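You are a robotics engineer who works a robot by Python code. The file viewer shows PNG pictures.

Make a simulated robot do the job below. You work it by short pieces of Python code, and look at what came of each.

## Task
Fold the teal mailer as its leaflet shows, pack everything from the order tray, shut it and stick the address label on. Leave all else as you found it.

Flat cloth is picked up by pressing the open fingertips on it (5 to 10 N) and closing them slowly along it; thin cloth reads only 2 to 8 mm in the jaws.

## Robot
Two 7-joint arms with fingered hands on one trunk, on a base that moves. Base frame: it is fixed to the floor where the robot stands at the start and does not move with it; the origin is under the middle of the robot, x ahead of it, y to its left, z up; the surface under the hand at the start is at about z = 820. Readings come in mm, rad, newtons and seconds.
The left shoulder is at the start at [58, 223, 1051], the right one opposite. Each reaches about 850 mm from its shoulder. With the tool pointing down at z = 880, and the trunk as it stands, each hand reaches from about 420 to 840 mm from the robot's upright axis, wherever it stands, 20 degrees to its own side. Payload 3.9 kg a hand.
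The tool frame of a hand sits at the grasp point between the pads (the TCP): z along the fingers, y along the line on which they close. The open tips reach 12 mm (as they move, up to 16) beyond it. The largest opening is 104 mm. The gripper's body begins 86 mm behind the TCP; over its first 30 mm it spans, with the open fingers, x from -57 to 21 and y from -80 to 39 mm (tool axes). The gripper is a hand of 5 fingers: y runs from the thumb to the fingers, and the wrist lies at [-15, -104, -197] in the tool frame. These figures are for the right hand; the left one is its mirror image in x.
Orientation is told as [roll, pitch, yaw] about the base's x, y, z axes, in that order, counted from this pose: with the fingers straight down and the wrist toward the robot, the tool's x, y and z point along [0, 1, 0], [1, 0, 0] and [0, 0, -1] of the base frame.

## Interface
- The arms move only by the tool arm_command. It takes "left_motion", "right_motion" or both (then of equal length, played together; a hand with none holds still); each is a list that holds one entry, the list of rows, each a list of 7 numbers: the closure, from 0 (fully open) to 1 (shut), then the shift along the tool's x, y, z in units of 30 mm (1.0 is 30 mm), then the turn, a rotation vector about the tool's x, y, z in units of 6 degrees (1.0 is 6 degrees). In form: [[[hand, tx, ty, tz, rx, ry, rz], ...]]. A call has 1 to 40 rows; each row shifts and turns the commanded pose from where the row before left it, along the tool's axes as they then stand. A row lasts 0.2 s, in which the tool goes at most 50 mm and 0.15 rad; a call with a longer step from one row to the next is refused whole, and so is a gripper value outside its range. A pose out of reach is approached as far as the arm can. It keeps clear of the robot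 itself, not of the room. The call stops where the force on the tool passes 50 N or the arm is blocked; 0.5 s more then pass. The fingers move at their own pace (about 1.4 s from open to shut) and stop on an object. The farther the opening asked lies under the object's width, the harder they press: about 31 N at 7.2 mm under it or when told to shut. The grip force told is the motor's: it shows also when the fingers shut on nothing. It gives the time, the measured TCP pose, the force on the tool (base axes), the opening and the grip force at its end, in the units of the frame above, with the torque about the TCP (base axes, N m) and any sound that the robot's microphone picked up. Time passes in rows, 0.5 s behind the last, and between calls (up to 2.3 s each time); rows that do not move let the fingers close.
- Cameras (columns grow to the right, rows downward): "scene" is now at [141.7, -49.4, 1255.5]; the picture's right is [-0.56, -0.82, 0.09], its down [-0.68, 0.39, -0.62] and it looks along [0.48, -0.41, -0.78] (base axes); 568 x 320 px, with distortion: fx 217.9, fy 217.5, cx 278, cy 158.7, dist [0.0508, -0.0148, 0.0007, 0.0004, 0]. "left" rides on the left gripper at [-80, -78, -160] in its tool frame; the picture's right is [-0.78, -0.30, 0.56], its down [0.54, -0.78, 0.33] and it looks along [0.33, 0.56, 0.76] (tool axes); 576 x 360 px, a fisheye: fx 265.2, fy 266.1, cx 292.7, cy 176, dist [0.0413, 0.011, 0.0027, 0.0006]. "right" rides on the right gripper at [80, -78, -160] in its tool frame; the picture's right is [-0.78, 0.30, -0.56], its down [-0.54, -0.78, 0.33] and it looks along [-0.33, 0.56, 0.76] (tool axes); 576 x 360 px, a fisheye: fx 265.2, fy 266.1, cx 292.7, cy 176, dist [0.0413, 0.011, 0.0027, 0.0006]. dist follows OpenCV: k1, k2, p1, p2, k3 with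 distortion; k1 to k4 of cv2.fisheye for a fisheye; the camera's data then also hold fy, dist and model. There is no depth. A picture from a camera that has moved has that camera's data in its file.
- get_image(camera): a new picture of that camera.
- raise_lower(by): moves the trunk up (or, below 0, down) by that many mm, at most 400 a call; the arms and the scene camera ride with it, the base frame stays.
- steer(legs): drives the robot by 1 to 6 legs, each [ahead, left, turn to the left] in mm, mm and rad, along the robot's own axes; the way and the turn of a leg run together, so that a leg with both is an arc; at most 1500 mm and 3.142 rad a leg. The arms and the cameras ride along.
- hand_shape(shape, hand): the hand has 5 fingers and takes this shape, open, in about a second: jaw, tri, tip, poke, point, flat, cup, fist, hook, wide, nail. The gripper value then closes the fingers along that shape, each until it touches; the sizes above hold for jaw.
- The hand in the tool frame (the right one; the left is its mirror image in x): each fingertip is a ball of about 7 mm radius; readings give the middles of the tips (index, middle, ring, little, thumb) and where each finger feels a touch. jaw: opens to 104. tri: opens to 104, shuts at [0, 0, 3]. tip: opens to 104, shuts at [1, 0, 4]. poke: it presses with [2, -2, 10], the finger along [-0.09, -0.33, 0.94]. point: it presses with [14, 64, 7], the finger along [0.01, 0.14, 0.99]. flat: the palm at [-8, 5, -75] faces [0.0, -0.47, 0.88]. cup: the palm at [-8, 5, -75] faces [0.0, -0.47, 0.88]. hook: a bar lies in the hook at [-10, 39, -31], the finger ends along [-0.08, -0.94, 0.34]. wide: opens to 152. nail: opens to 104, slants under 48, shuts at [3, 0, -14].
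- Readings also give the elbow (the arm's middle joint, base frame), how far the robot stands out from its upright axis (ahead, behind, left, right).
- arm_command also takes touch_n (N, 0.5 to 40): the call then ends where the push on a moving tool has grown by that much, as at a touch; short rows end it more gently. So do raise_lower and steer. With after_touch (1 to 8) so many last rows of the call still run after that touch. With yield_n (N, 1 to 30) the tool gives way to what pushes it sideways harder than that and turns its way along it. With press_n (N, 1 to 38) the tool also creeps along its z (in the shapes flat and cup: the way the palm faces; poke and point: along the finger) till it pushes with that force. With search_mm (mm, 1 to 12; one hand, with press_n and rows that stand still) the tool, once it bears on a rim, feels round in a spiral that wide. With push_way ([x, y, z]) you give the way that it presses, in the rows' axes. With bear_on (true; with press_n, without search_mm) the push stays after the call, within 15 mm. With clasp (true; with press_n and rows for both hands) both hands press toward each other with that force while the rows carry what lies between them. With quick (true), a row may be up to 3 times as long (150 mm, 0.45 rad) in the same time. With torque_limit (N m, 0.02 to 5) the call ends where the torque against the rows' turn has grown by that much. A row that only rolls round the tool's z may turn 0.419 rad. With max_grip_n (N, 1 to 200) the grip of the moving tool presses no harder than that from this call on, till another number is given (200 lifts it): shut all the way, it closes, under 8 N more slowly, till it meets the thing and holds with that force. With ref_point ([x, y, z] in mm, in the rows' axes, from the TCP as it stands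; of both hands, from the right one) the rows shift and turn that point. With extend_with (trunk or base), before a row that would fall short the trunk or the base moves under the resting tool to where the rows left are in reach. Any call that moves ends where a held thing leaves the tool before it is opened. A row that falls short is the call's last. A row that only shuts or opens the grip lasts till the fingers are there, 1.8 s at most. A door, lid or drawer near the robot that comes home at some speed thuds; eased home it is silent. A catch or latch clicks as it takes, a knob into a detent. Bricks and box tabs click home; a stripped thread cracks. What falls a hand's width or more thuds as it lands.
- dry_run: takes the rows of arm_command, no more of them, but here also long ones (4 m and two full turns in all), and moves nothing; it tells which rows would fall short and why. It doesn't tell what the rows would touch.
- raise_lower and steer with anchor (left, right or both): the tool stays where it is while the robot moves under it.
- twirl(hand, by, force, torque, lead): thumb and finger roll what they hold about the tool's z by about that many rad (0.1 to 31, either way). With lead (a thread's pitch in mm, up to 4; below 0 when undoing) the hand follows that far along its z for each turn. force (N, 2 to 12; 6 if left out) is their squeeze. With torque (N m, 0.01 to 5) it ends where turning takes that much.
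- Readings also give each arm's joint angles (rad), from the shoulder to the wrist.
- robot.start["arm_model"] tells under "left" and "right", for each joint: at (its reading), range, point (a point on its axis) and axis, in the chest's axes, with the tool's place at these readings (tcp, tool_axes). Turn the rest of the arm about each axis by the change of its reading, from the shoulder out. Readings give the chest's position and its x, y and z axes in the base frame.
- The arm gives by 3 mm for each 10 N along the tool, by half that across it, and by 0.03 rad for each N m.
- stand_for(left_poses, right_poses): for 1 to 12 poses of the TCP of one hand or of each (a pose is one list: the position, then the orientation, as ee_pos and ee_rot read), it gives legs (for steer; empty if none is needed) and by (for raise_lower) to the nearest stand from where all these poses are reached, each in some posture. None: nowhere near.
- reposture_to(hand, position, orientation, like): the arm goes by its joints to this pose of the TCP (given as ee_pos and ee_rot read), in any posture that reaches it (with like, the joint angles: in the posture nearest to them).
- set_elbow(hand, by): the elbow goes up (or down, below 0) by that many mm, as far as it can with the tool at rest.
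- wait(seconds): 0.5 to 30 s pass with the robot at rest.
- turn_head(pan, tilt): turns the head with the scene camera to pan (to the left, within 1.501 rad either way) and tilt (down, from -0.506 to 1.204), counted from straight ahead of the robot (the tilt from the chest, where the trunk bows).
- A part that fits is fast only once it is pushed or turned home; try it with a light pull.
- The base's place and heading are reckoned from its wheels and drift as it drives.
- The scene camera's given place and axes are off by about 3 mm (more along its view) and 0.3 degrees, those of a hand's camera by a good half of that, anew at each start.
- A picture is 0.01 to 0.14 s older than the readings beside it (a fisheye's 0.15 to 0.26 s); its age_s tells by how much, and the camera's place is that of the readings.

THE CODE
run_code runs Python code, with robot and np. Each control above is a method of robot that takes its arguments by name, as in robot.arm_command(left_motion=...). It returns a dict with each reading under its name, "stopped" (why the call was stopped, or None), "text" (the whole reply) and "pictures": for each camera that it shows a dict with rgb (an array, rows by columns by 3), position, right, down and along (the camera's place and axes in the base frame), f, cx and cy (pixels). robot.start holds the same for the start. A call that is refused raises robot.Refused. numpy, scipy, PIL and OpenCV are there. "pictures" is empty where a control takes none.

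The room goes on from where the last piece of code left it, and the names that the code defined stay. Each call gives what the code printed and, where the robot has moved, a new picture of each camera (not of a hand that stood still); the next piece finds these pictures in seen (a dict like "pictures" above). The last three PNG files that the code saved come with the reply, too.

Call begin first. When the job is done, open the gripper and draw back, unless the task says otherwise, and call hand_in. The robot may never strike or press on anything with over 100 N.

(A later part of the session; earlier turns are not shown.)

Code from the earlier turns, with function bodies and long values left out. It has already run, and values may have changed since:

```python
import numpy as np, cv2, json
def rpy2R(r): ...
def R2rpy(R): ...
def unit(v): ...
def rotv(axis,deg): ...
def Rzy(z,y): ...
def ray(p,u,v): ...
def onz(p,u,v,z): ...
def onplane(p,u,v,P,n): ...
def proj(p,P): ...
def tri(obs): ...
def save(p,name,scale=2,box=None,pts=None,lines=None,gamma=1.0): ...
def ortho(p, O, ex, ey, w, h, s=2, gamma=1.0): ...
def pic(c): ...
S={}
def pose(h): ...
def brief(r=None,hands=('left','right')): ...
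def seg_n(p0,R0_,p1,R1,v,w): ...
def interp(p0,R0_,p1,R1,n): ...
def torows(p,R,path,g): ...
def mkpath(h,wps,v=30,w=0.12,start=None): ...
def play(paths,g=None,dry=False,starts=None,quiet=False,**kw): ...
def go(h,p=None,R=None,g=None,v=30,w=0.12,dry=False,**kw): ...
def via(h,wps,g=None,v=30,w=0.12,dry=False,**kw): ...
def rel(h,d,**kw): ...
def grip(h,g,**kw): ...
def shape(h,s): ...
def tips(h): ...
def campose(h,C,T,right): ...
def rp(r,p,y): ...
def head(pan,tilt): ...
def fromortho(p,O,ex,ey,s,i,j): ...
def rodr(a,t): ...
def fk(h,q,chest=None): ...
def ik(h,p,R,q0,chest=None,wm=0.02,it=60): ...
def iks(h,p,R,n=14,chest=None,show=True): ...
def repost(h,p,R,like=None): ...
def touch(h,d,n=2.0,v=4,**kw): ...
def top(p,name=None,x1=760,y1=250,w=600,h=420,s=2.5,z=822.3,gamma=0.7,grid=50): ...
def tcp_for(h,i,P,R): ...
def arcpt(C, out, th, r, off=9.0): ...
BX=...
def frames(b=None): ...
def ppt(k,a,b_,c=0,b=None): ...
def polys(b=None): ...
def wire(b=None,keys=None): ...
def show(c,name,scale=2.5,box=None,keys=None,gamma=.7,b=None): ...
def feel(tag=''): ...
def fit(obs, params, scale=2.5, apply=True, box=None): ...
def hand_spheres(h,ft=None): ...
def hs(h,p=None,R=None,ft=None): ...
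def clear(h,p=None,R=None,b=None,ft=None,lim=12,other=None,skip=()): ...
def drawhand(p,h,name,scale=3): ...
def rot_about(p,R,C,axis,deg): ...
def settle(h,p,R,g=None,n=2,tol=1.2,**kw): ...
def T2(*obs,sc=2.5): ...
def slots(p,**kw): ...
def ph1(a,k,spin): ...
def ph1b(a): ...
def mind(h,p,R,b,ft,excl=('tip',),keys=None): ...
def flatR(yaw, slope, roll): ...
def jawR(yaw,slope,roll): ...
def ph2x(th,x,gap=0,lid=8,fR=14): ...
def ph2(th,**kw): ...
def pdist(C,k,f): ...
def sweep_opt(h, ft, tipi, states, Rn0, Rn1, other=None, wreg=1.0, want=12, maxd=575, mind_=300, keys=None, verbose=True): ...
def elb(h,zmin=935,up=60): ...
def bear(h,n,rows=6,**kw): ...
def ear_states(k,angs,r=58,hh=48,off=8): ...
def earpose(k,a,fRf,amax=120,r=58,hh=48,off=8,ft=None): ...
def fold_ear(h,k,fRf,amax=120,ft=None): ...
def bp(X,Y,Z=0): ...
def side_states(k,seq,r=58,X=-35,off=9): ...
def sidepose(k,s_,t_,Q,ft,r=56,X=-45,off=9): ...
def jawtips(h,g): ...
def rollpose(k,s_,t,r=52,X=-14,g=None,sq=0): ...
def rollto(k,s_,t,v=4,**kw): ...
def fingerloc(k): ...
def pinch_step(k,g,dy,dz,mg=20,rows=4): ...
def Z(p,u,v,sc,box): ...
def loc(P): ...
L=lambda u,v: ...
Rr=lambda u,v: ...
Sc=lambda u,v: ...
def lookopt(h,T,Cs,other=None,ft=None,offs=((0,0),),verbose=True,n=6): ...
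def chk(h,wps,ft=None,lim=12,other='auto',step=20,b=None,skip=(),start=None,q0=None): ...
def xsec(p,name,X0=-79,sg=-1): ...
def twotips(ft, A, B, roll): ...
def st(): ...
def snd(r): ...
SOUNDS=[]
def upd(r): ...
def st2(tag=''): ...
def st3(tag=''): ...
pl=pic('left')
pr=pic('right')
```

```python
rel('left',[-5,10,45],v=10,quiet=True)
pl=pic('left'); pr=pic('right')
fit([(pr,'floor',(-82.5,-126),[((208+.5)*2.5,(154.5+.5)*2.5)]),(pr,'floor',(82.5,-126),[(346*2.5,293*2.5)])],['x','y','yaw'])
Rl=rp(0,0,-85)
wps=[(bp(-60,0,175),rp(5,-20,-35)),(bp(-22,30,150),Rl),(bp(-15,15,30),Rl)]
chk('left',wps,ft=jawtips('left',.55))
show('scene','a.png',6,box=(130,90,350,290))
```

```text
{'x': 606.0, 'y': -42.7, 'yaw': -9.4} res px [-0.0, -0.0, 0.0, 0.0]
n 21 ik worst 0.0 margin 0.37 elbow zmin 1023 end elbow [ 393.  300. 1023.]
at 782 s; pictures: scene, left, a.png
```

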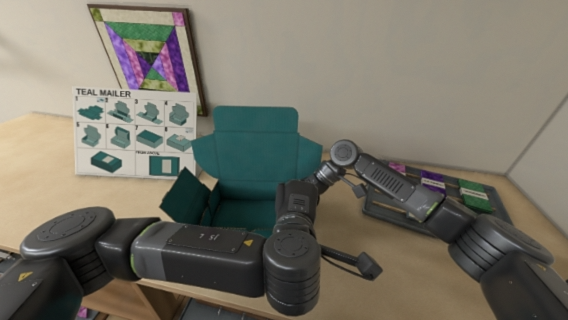

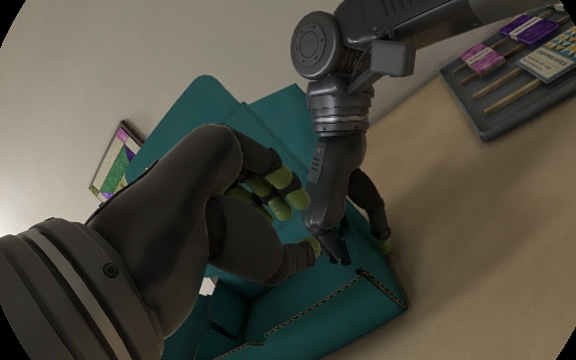

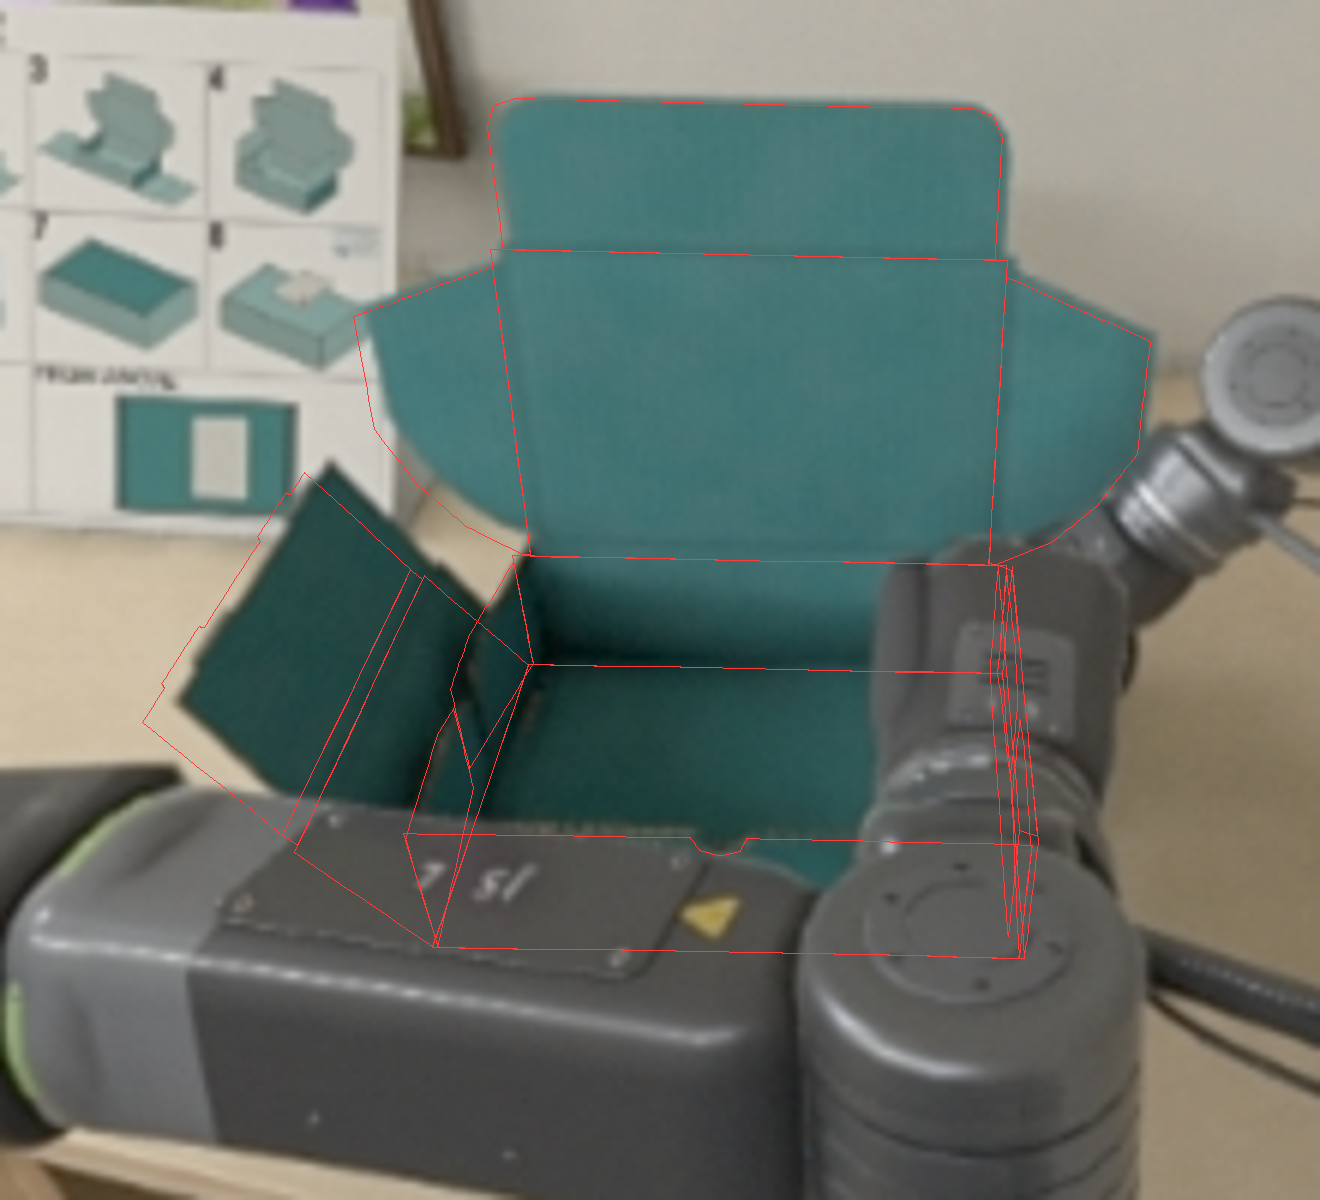

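```python
BX['SL']=58
Rl=rp(0,0,-92)
wps=[(bp(-60,0,175),rp(5,-20,-35)),(bp(-25,30,150),Rl),(bp(-25,20,30),Rl)]
chk('left',wps,ft=jawtips('left',.55))
via('left',wps,g=.55,v=20,w=.1,quiet=True); feel(); elb('left')
pl=pic('left'); show(pl,'a.png',2.5,gamma=.55,keys=['floor','F','B','SR'])
c=proj(pl,bp(-30,-115,10))[0].astype(int); bx2=(c[0]-60,max(0,c[1]-50),c[0]+60,c[1]+50); print(bx2); save(pl,'b.png',10,box=bx2,gamma=.4)
```

```text
n 22 ik worst 0.0 margin 0.37 elbow zmin 1023 end elbow [ 393.  301. 1023.]
 L [-0.15, -0.08, 0.15] [] R [0.46, -0.12, 0.11] [0, 1, 4]
(np.int64(227), np.int64(56), np.int64(347), np.int64(156))
at 788 s; pictures: scene, left, a.png, b.png
```

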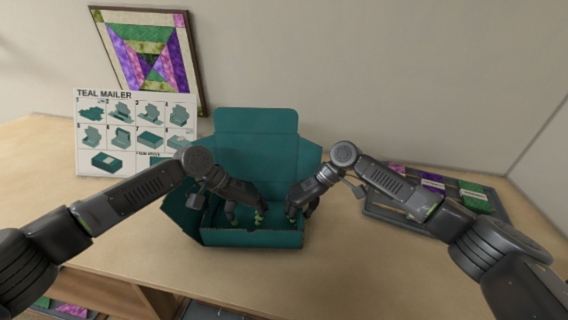

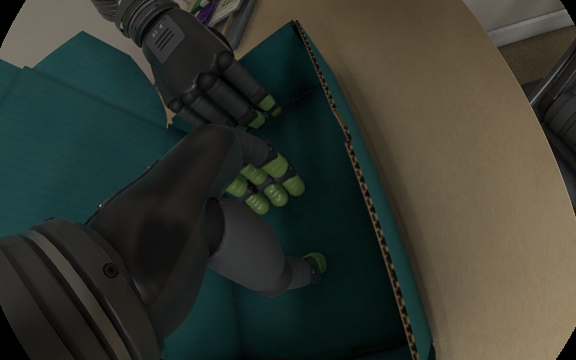

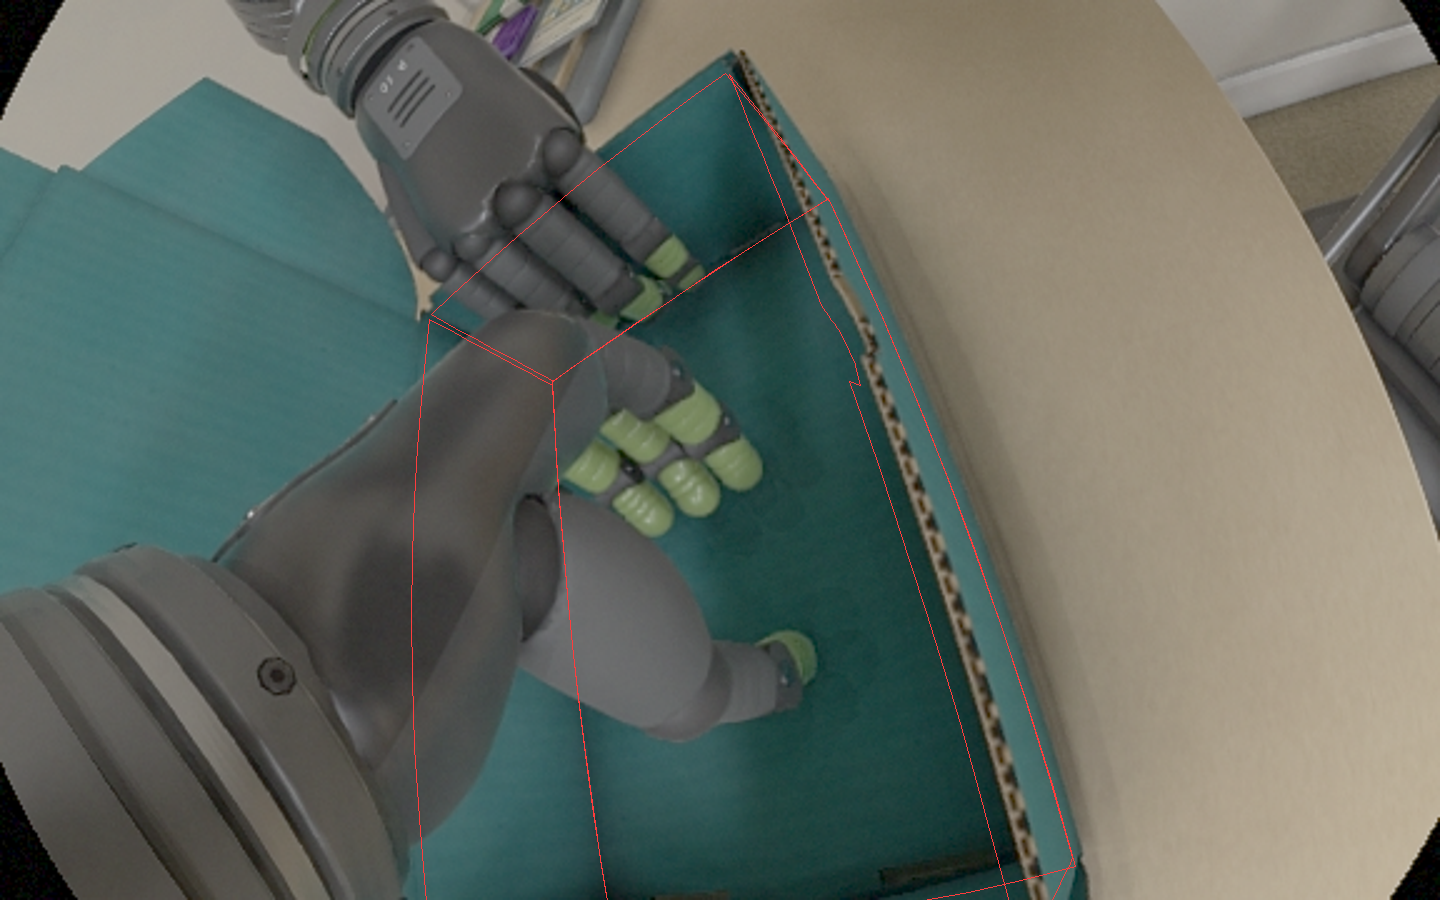

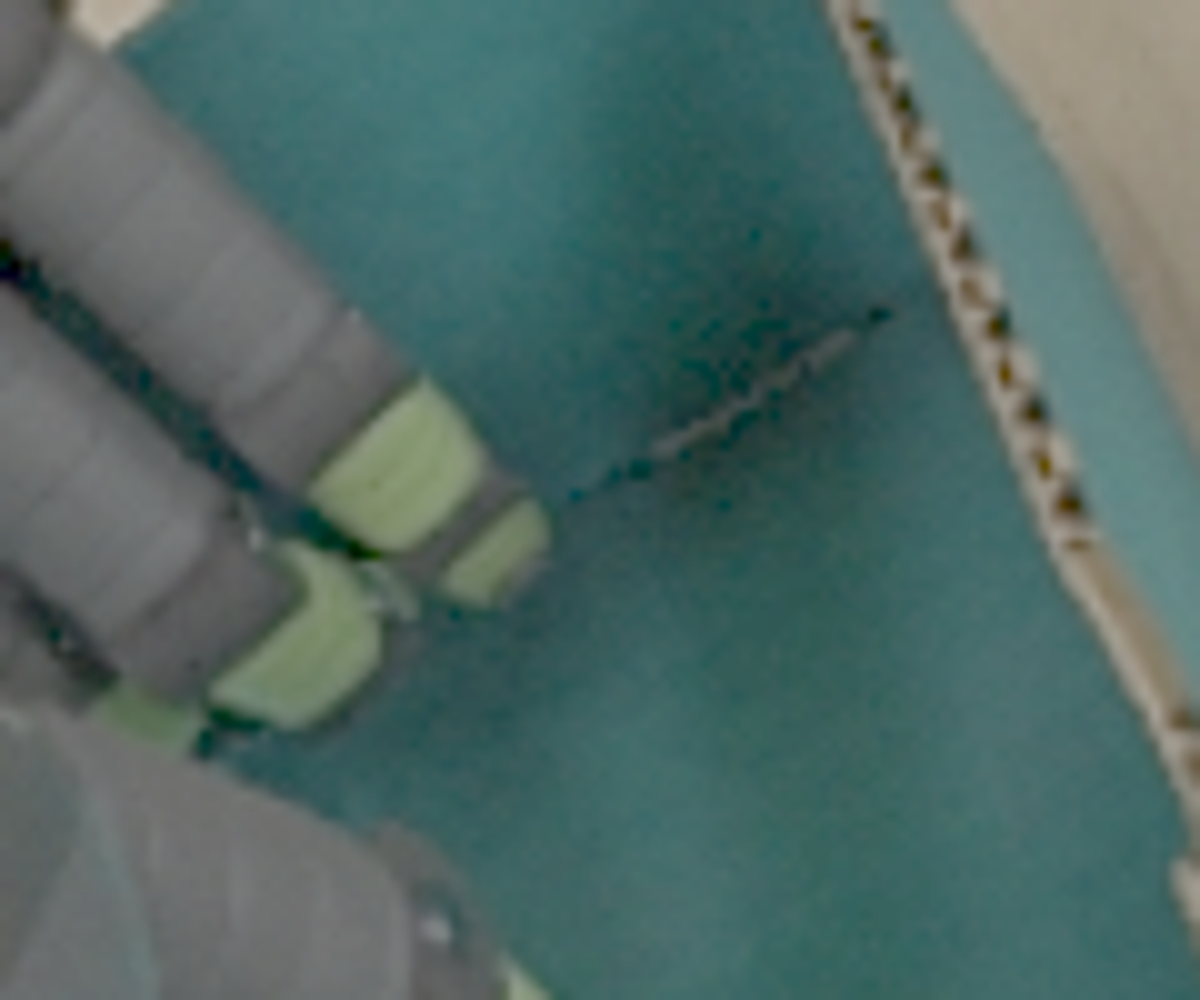

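```python
r=touch('left',[0,0,-25],n=4,v=4,quiet=True); bear('left',16,rows=4)
pl=pic('left'); c=proj(pl,bp(-30,-115,10))[0].astype(int); bx2=(c[0]-60,max(0,c[1]-50),c[0]+60,c[1]+50); save(pl,'a.png',8,box=bx2,gamma=.4)
r=pinch_step('R',0.7,0,1,mg=15,rows=4); print(S['right_touch'])
pl=pic('left'); save(pl,'b.png',8,box=bx2,gamma=.4)
```

```text
| left_mean force: [-0.91, 0.51, 11.56]
  | left_still pressing with: 16
  | left_touch: [[-10.0, 31.5, 12.5], [6.6, 28.5, 11.8], -, -, [-3.5, -36.3, 11.3]]
  | right_mean force: [0.69, 0.65, -0.11]
  | right_touch: [[7.0, 9.7, 3.6], [-9.8, 5.3, 3.3], -, -, [-1.3, -2.4, 2.7]]
  | left joints allow a turn about the tool's z of: [1.047, -3.84]
left [585.5, -19.6, 834.3] rpy [0.1, -0.2, -91.9] F [-2.4, 1.1, 16.0] w 47.4 g 0.1
g0.70 w31.2 grip 0.0 L [-1.4, 1.67, 16.03] [0, 1, 4] R [-0.02, 0.06, 0.13] []
     [(16.3, 14.0), (21.2, 14.8), (-26.3, 12.8)]
None
at 794 s; pictures: scene, right, left, a.png, b.png
```

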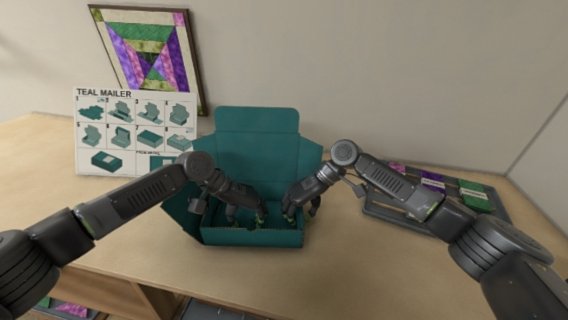

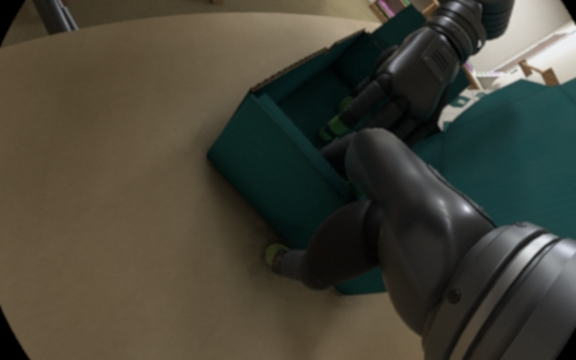

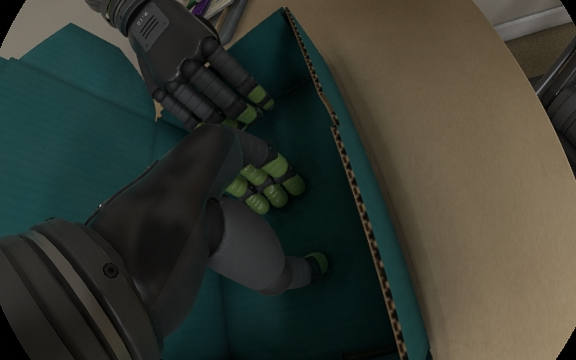

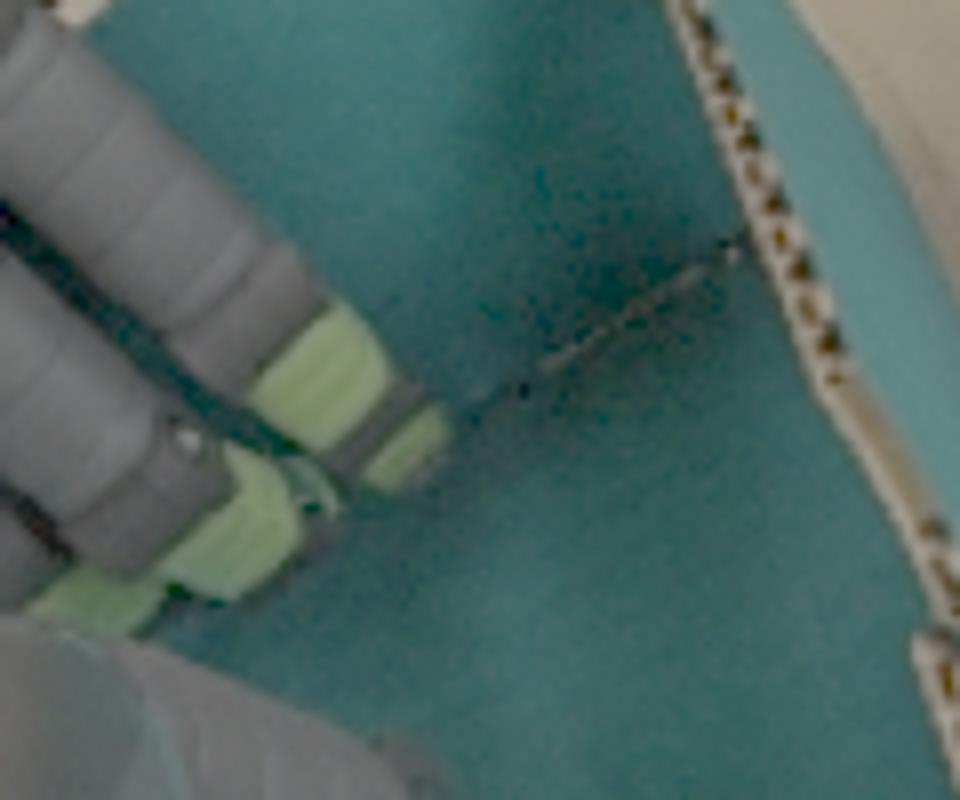

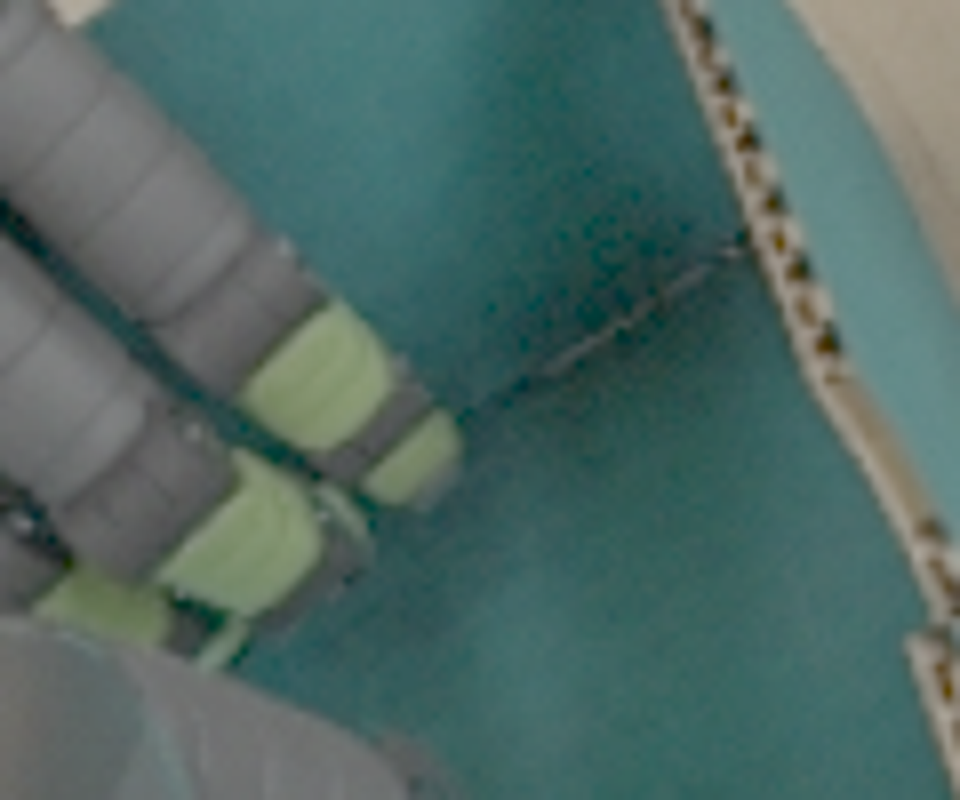

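```python
rel('right',[0,0,110],v=15,g=0.6,quiet=True); elb('right')
pl=pic('left'); save(pl,'a.png',2.5,gamma=.5); pr=pic('right')
print(pose('right')[0],S['right_elbow'])
show(pr,'b.png',2.5,keys=['floor','F','B','SR','lid'])
```

```text
[ 578.9 -168.9  947.7] [357.6, -427.3, 1048.2]
at 796 s; pictures: scene, right, a.png, b.png
```

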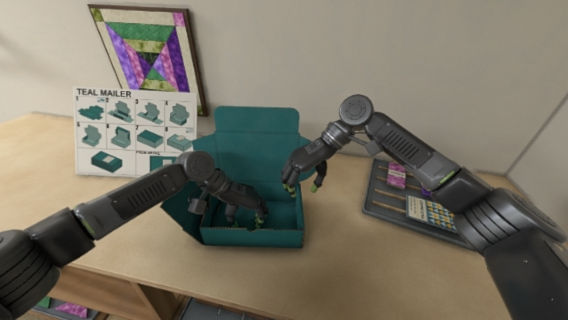

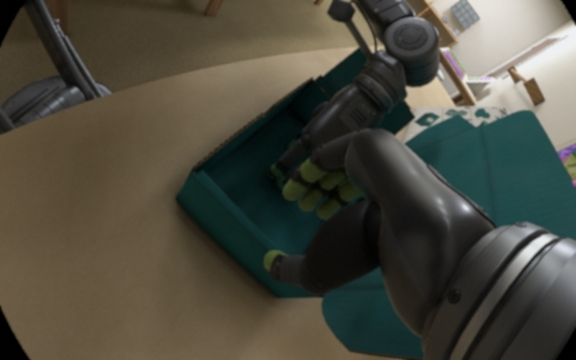

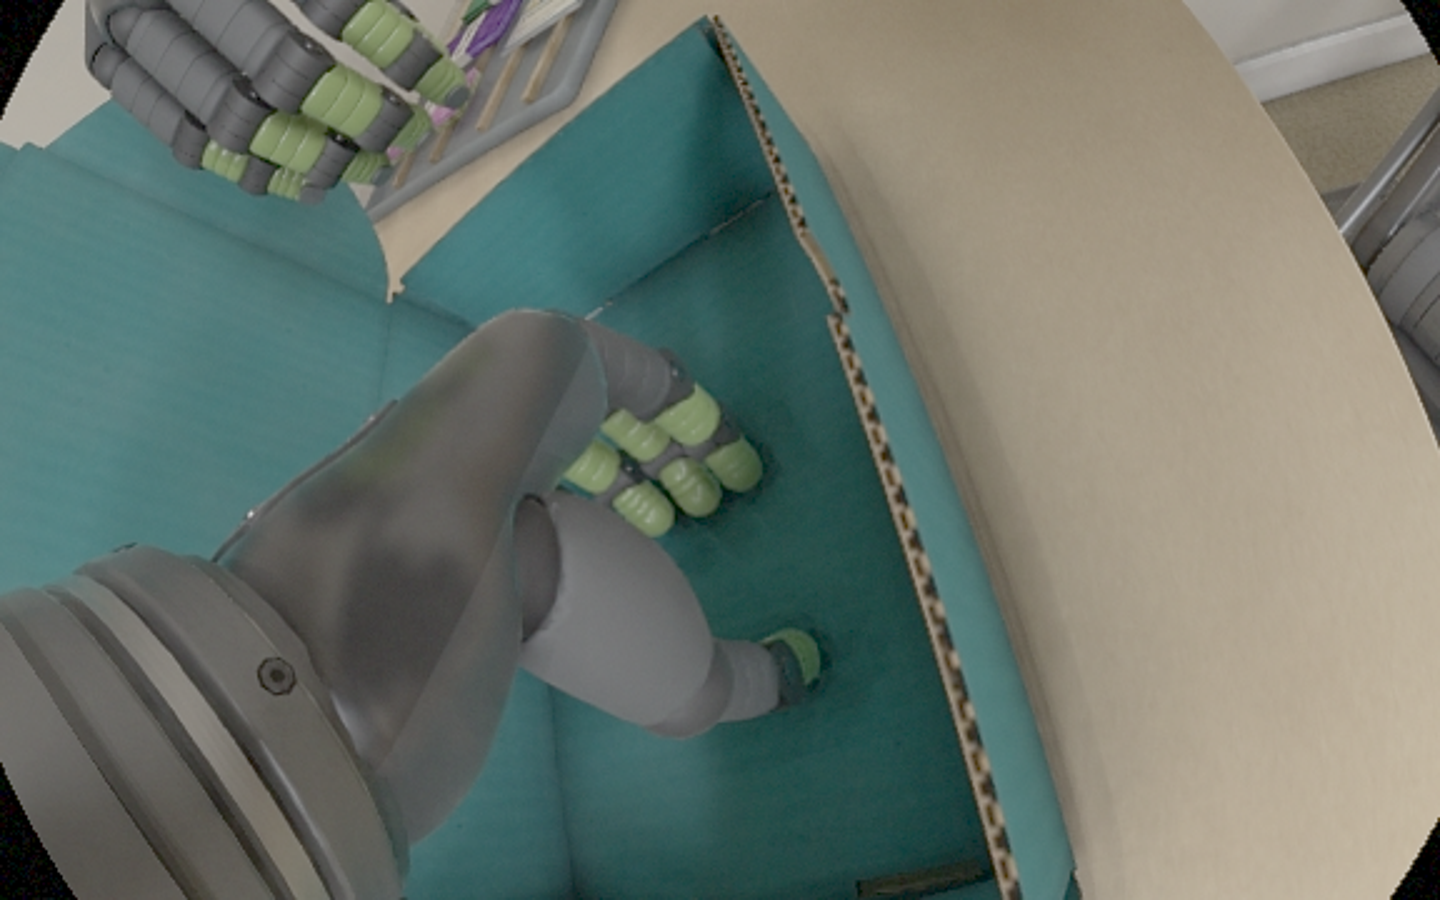

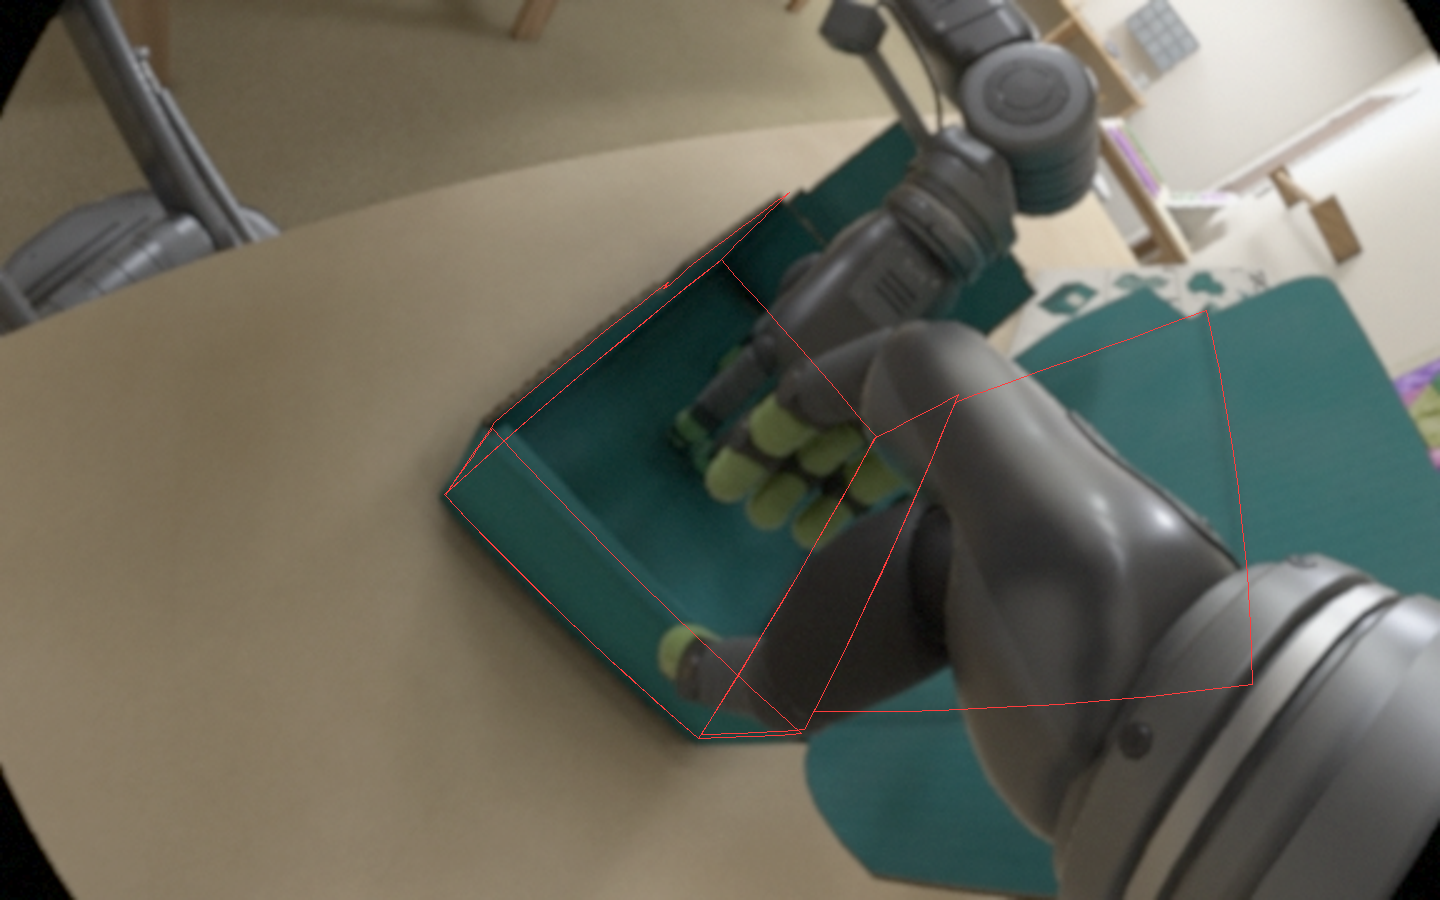

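```python
BX.update(tR=85,iR=95)
p0,R0l=pose('left'); via('left',[(p0+[0,0,60],R0l),(bp(-40,50,170),R0l),(bp(-60,110,215),rp(0,0,-70))],v=25,quiet=True)
rel('right',[-15,-30,20],v=20,quiet=True); shape('right','flat'); print(S['right_fingertips'])
PALM=np.array([-8,5,-75.])
Rf=rp(0,-28,90+BX['yaw']); pf=bp(-12,-119,79)-Rf@PALM
ftf=np.array(S['right_fingertips'])
print([loc(pf+Rf@t) for t in ftf])
chk('right',[(pf+[0,0,50],Rf),(pf+[0,0,15],Rf)],ft=ftf,lim=8)
```

```text
[[12.1, 95.3, -22.7], [-10.4, 99.1, -11.5], [-31.9, 90.8, -16.5], [-53.1, 71.1, -29.9], [46.1, 53.8, -47.1]]
[array([-32.1, -14.7,  75.2]), array([-9.6, -6.1, 67.1]), array([ 11.9, -15.8,  67.6]), array([ 33.1, -39.5,  70.2]), array([-66.1, -62.8,  77.3])]
   6 [ 572. -126.  864.] ik 0 SR:thumb 7 | tR:thumb 6 | iR:thumb 7
   7 [ 572. -126.  847.] ik 0 eFR:thumb -7 | SR:thumb -10 | tR:thumb -11 | iR:thumb -9
n 8 ik worst 0.0 margin 0.52 elbow zmin 927 end elbow [ 290. -448.  927.]
at 802 s; pictures: scene, right, left
```

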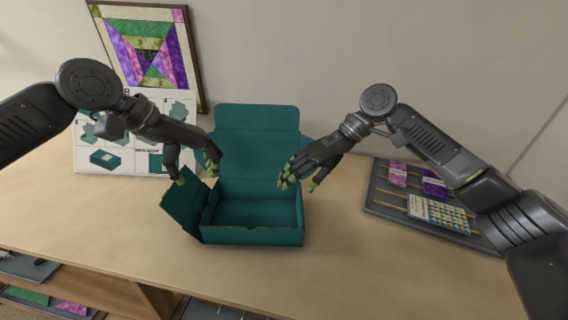

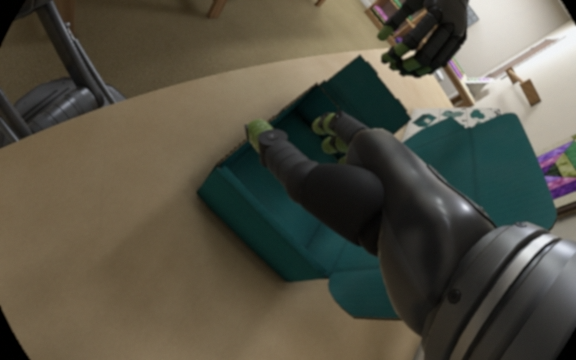

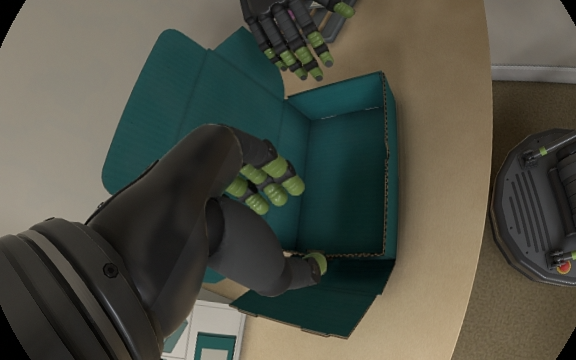

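```python
pf=pf+[6,0,0]
go('right',pf+[0,0,45],Rf,v=20,w=.1,quiet=True); elb('right',zmin=960); settle('right',pf+[0,0,45],Rf)
pl=pic('left'); save(pl,'a.png',7,box=(270,40,420,170),gamma=.5)
r=touch('right',[0,0,-55],n=4,v=5,quiet=True); feel(); print(loc(pose('right')[0]+pose('right')[1]@PALM),S['right_elbow'],S['right_ft_torque'])
for i in range(5):
    r=rel('right',[0,0,-3.5],v=1.5,quiet=True); feel(str(i)); print('  ',loc(pose('right')[0]+pose('right')[1]@PALM))
    if S['right_mean force'][2]>27 or r['stopped']: break
pl=pic('left'); save(pl,'b.png',7,box=(270,40,420,170),gamma=.5)
```

```text
elbow raised [309.7, -480.6, 1011.3]
 L [-0.08, -0.02, -0.24] [] R [-0.26, -0.06, 1.52] [4]
[  -4.7 -117.2   86.9] [307.4, -470.8, 994.4] [-0.06, -0.03, -0.02]
0 L [-0.01, -0.03, -0.21] [] R [0.3, 0.51, 5.78] [4]
   [  -5.2 -116.9   85.4]
1 L [0.33, 0.31, -0.47] [] R [1.22, 0.37, 9.11] [4]
   [  -4.7 -115.2   84.2]
  ♪ heard: click, click
2 L [-0.04, 0.06, 0.01] [] R [0.41, -0.18, 14.45] [4]
   [  -4.8 -114.8   83.7]
3 L [-0.12, -0.37, -0.07] [] R [-0.06, 0.45, 19.27] [4]
   [  -3.6 -114.8   83. ]
4 L [0.26, -0.18, -0.03] [] R [0.22, 0.45, 22.42] [4]
   [  -3.  -113.6   83.3]
at 817 s; pictures: scene, right, a.png, b.png
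```

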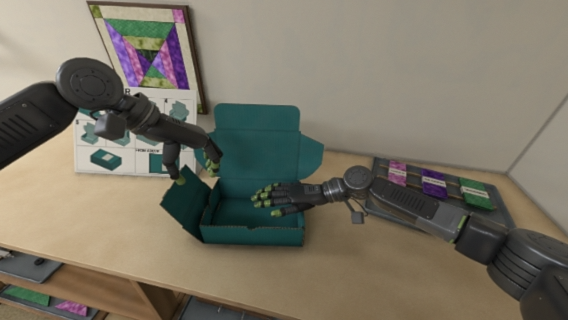

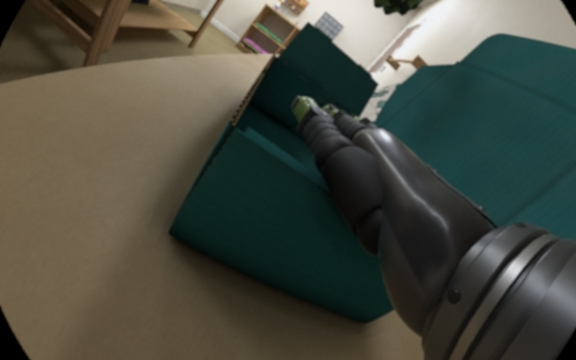

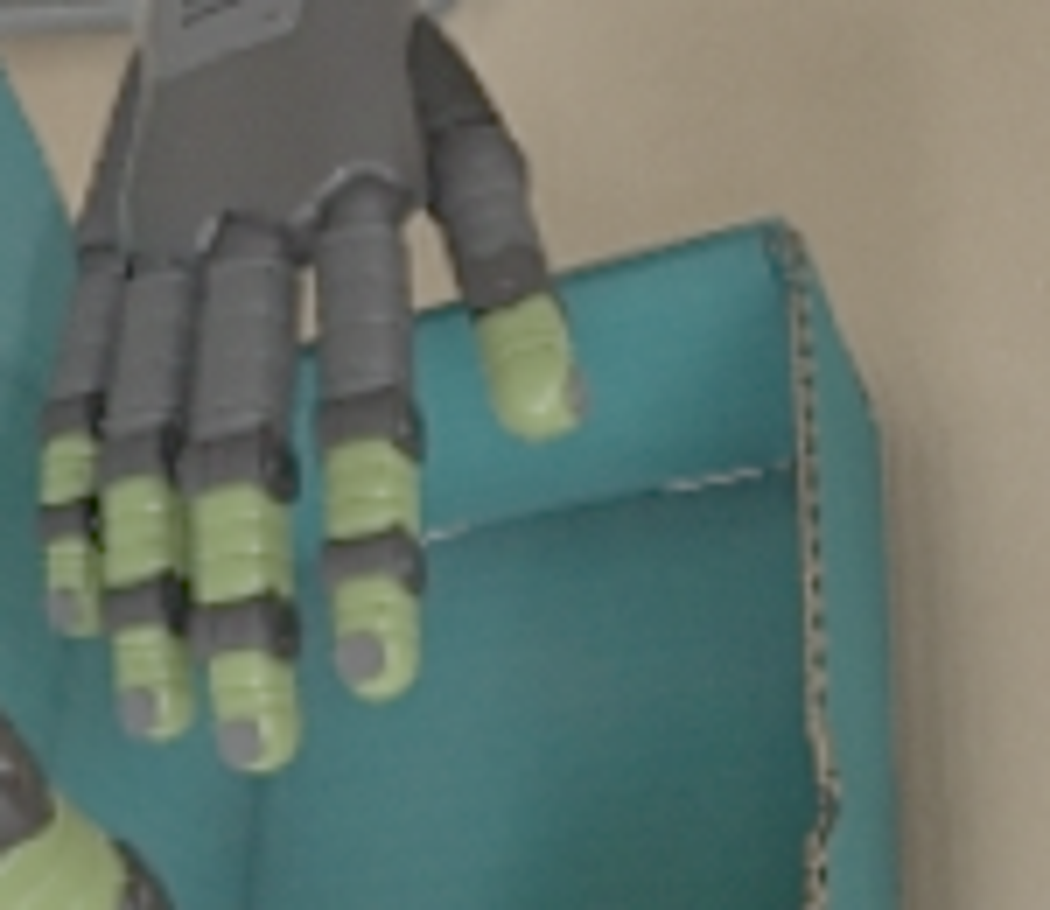

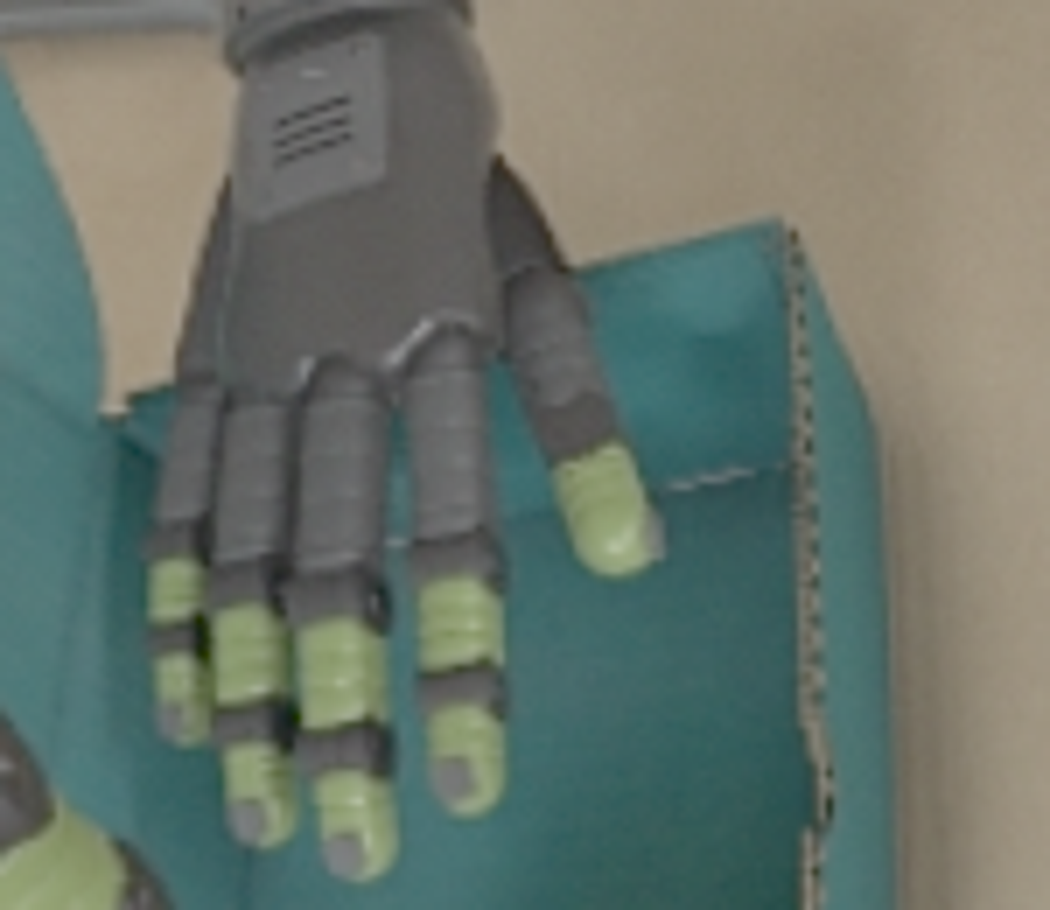

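```python
rel('right',[0,0,2],v=2,quiet=True); bear('right',20,rows=3)
BX.update(tR=90,iR=90,F=90,B=90)
pl=show('left','a.png',2.5)
oth=hs('right'); q=np.array(S['left_joint angles'])
for s_,t in [(48,0),(58,0),(70,8),(82,18),(90,28),(90,50),(90,72),(90,90),(90,100),(90,112),(90,125),(90,138),(90,150),(90,165),(90,178)]:
    p,Q,g,b,ft=rollpose('L',s_,t); q,e,mg,pts=ik('left',p,Q,q)
    print(s_,t,p.round(),'g%.2f'%g,'ik %.0f %.2f'%(e,mg),pts[3].round(),clear('left',p,Q,b,ft,lim=6,other=oth))
```

```text
| left_mean force: [-0.13, -0.06, 0.39]
  | right_mean force: [0.39, 0.48, 19.99]
  | right_still pressing with: 20
  | right_touch: [-, -, -, -, [18.9, -5.6, -73.7]]
  | right joints allow a turn about the tool's z of: [0.524, -2.094]
right [580.7, -123.8, 835.8] rpy [0.7, -27.3, 80.1] F [0.3, 0.0, 20.8] w 0.0 g 0.0
48 0 [635. 217. 911.] g0.40 ik 0 0.29 [ 372.  363. 1050.] iL:tip3 -7,f0 -5,f1 -4,f2 -3
58 0 [632. 199. 926.] g0.40 ik 0 0.31 [ 371.  365. 1052.] iL:f0 -7,tip3 -7,f1 -6,f2 -5
70 8 [627. 168. 944.] g0.40 ik 0 0.36 [ 372.  364. 1053.] iL:f1 -8,f2 -7,f0 -6,tip3 -1
82 18 [621. 130. 951.] g0.40 ik 0 0.42 [ 375.  358. 1050.] iL:f1 -2,tip1 0,f0 0,f2 0
90 28 [616. 102. 949.] g0.40 ik 0 0.47 [ 378.  350. 1044.] iL:tip1 0,tip0 1,tip2 2,f1 3
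90 50 [613.  84. 939.] g0.40 ik 0 0.50 [ 379.  344. 1035.] iL:tip1 0,tip0 1,tip2 3
90 72 [610.  70. 922.] g0.40 ik 0 0.54 [ 379.  339. 1024.] iL:tip1 0,tip0 1,tip2 4
90 90 [609.  64. 906.] g0.40 ik 0 0.55 [ 378.  336. 1014.] eFL:tip4 6 | iL:tip1 0,tip0 1,tip2 4
90 100 [609.  63. 896.] g0.40 ik 0 0.56 [ 377.  334. 1008.] eFL:tip4 3 | SL:tip4 6 | iL:tip1 0,tip0 1,tip2 4
90 112 [609.  61. 886.] g0.46 ik 0 0.57 [ 378.  332. 1007.] eFL:tip4 -1 | SL:tip4 1 | iL:tip1 0,tip0 0,tip2 4
90 125 [609.  62. 877.] g0.50 ik 0 0.58 [ 379.  331. 1011.] eFL:tip4 -2 | SL:tip4 1 | iL:tip0 0,tip1 0,tip2 4
90 138 [610.  65. 868.] g0.56 ik 0 0.59 [ 381.  330. 1015.] eFL:tip4 -2 | SL:tip4 1 | iL:tip0 0,tip1 1,tip2 3
90 150 [610.  68. 861.] g0.64 ik 0 0.60 [ 383.  330. 1020.] eFL:tip4 -2 | SL:tip4 1 | iL:tip0 0,tip1 1,tip2 3
90 165 [611.  74. 854.] g0.74 ik 0 0.60 [ 383.  331. 1021.] eFL:tip4 -2 | SL:tip4 1 | iL:tip0 0,tip1 1,tip2 2
90 178 [612.  80. 850.] g0.85 ik 0 0.60 [ 382.  332. 1023.] eFL:tip4 -2 | SL:tip4 1 | iL:tip0 0,tip1 1,tip2 2,tip3 3
at 818 s; pictures: scene, a.png
```

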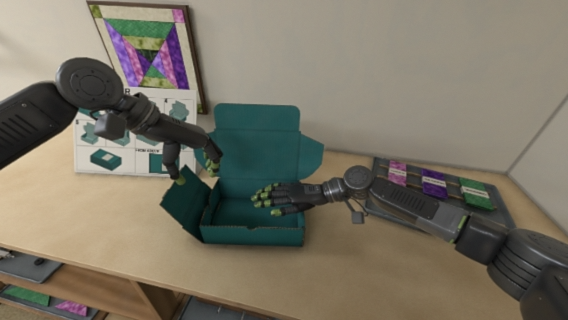

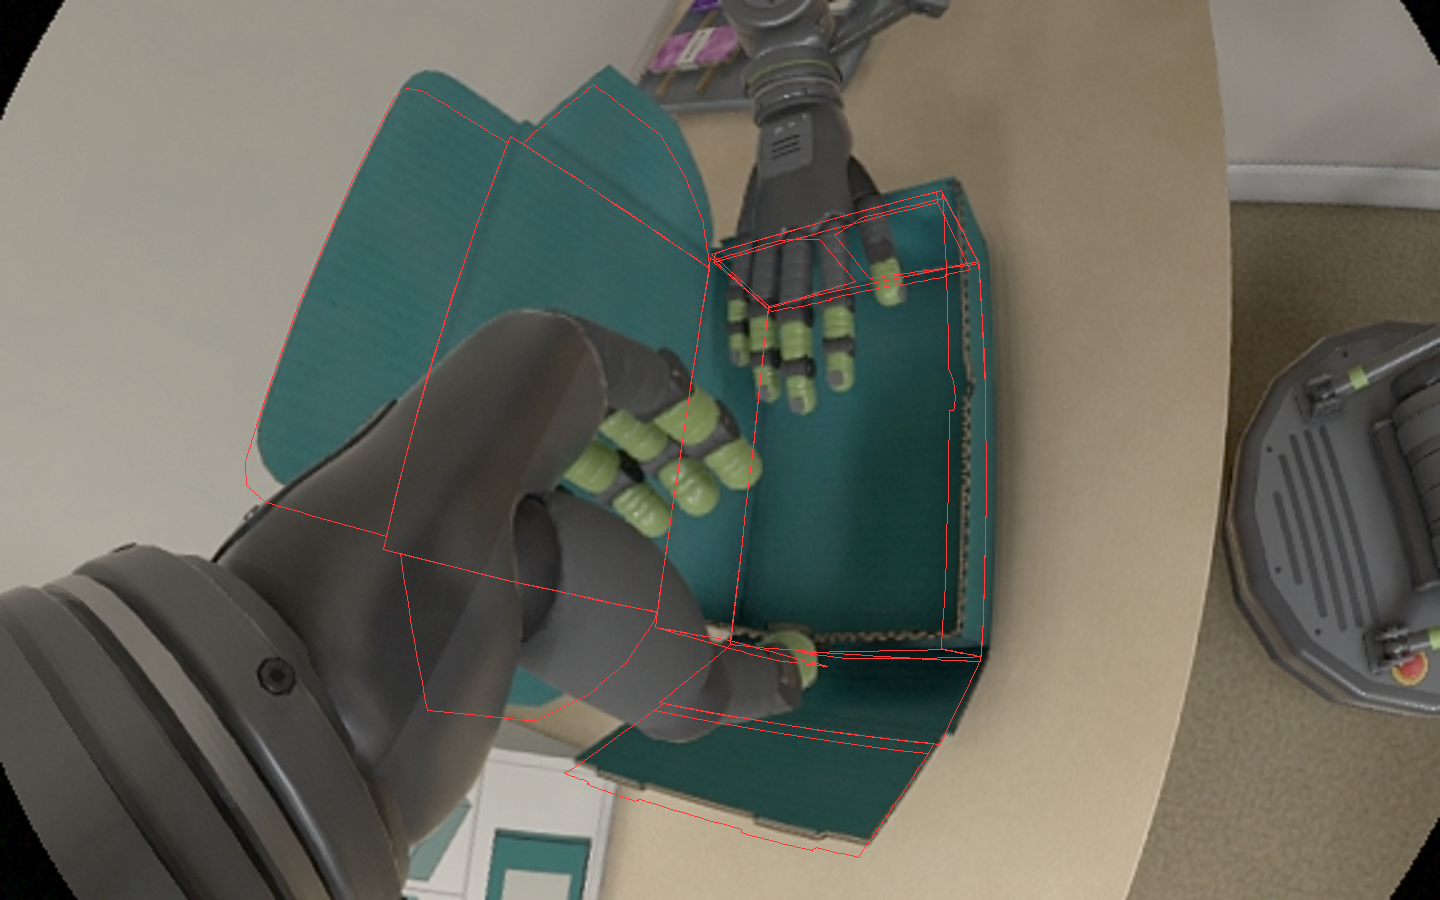

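```python
fit([(pl,'F',(74,-123.5),[(958,182)]),(pl,'F',(74,123.5),[(963,632)]),(pl,'floor',(-82.5,126),[(989,646)]),(pl,'floor',(-82.5,-126),[(986,242)]),(pl,'lid',(162,-114.5),[(527,122)]),(pl,'iL',(72,77),[(577,760)]),(pl,'iL',(72,-77),[(868,843)]),(pl,'SL',(76,-82),[(953,733)])],['x','y','yaw','SL','lid'])
p,Q,g,b,ft=rollpose('L',42,0)
wps=[(p+[-10,10,110],Q),(p+[0,5,0],Q)]
chk('left',wps,ft=jawtips('left',.4))
```

```text
{'x': 597.5, 'y': -50.8, 'yaw': -10.1, 'SL': 56.9, 'lid': -8.3} res px [-0.3, -0.0, -3.0, -0.4, 1.0, 0.1, 1.9, 2.8, -1.3, -1.4, -0.7, 0.3, 2.0, 0.3, -0.2, -1.3]
n 15 ik worst 0.0 margin 0.18 elbow zmin 1047 end elbow [ 370.  365. 1047.]
at 818 s; pictures: none, as the robot has not moved
```

```python
via('left',wps,g=0.4,v=20,w=.1,quiet=True); settle('left',*wps[-1]); feel(); elb('left')
for s_,t,r_ in [(58,0,52),(72,4,50),(84,10,46),(90,24,42),(90,48,42),(90,70,42)]:
    rollto('L',s_,t,r=r_,v=5)
pl=pic('left'); show(pl,'a.png',2.5,keys=['floor','F','B']); ps=pic('scene'); save(ps,'b.png',6,box=(150,130,350,280),gamma=.55)
```

```text
L [-0.11, 0.04, -0.23] [] R [0.58, 0.15, 19.65] [4]
58 0 g0.40 w62 L [0.01, 0.32, -0.41] [] R [0.19, 0.5, 20.16] [4]
72 4 g0.40 w63 L [0.25, 0.28, -0.22] [] R [-1.13, 0.63, 20.14] [4]
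84 10 g0.40 w62 L [-0.31, 0.93, -0.36] [1] R [0.58, 0.61, 20.08] [4]
90 24 g0.40 w62 L [-0.19, 1.62, 0.05] [1] R [0.85, 0.63, 20.04] [4]
90 48 g0.40 w62 L [0.4, 1.96, 1.71] [0] R [0.32, 0.36, 19.89] [4]
90 70 g0.40 w63 L [0.09, 0.58, 1.81] [0, 1] R [-0.01, 0.97, 20.26] [4]
at 837 s; pictures: scene, left, a.png, b.png
```

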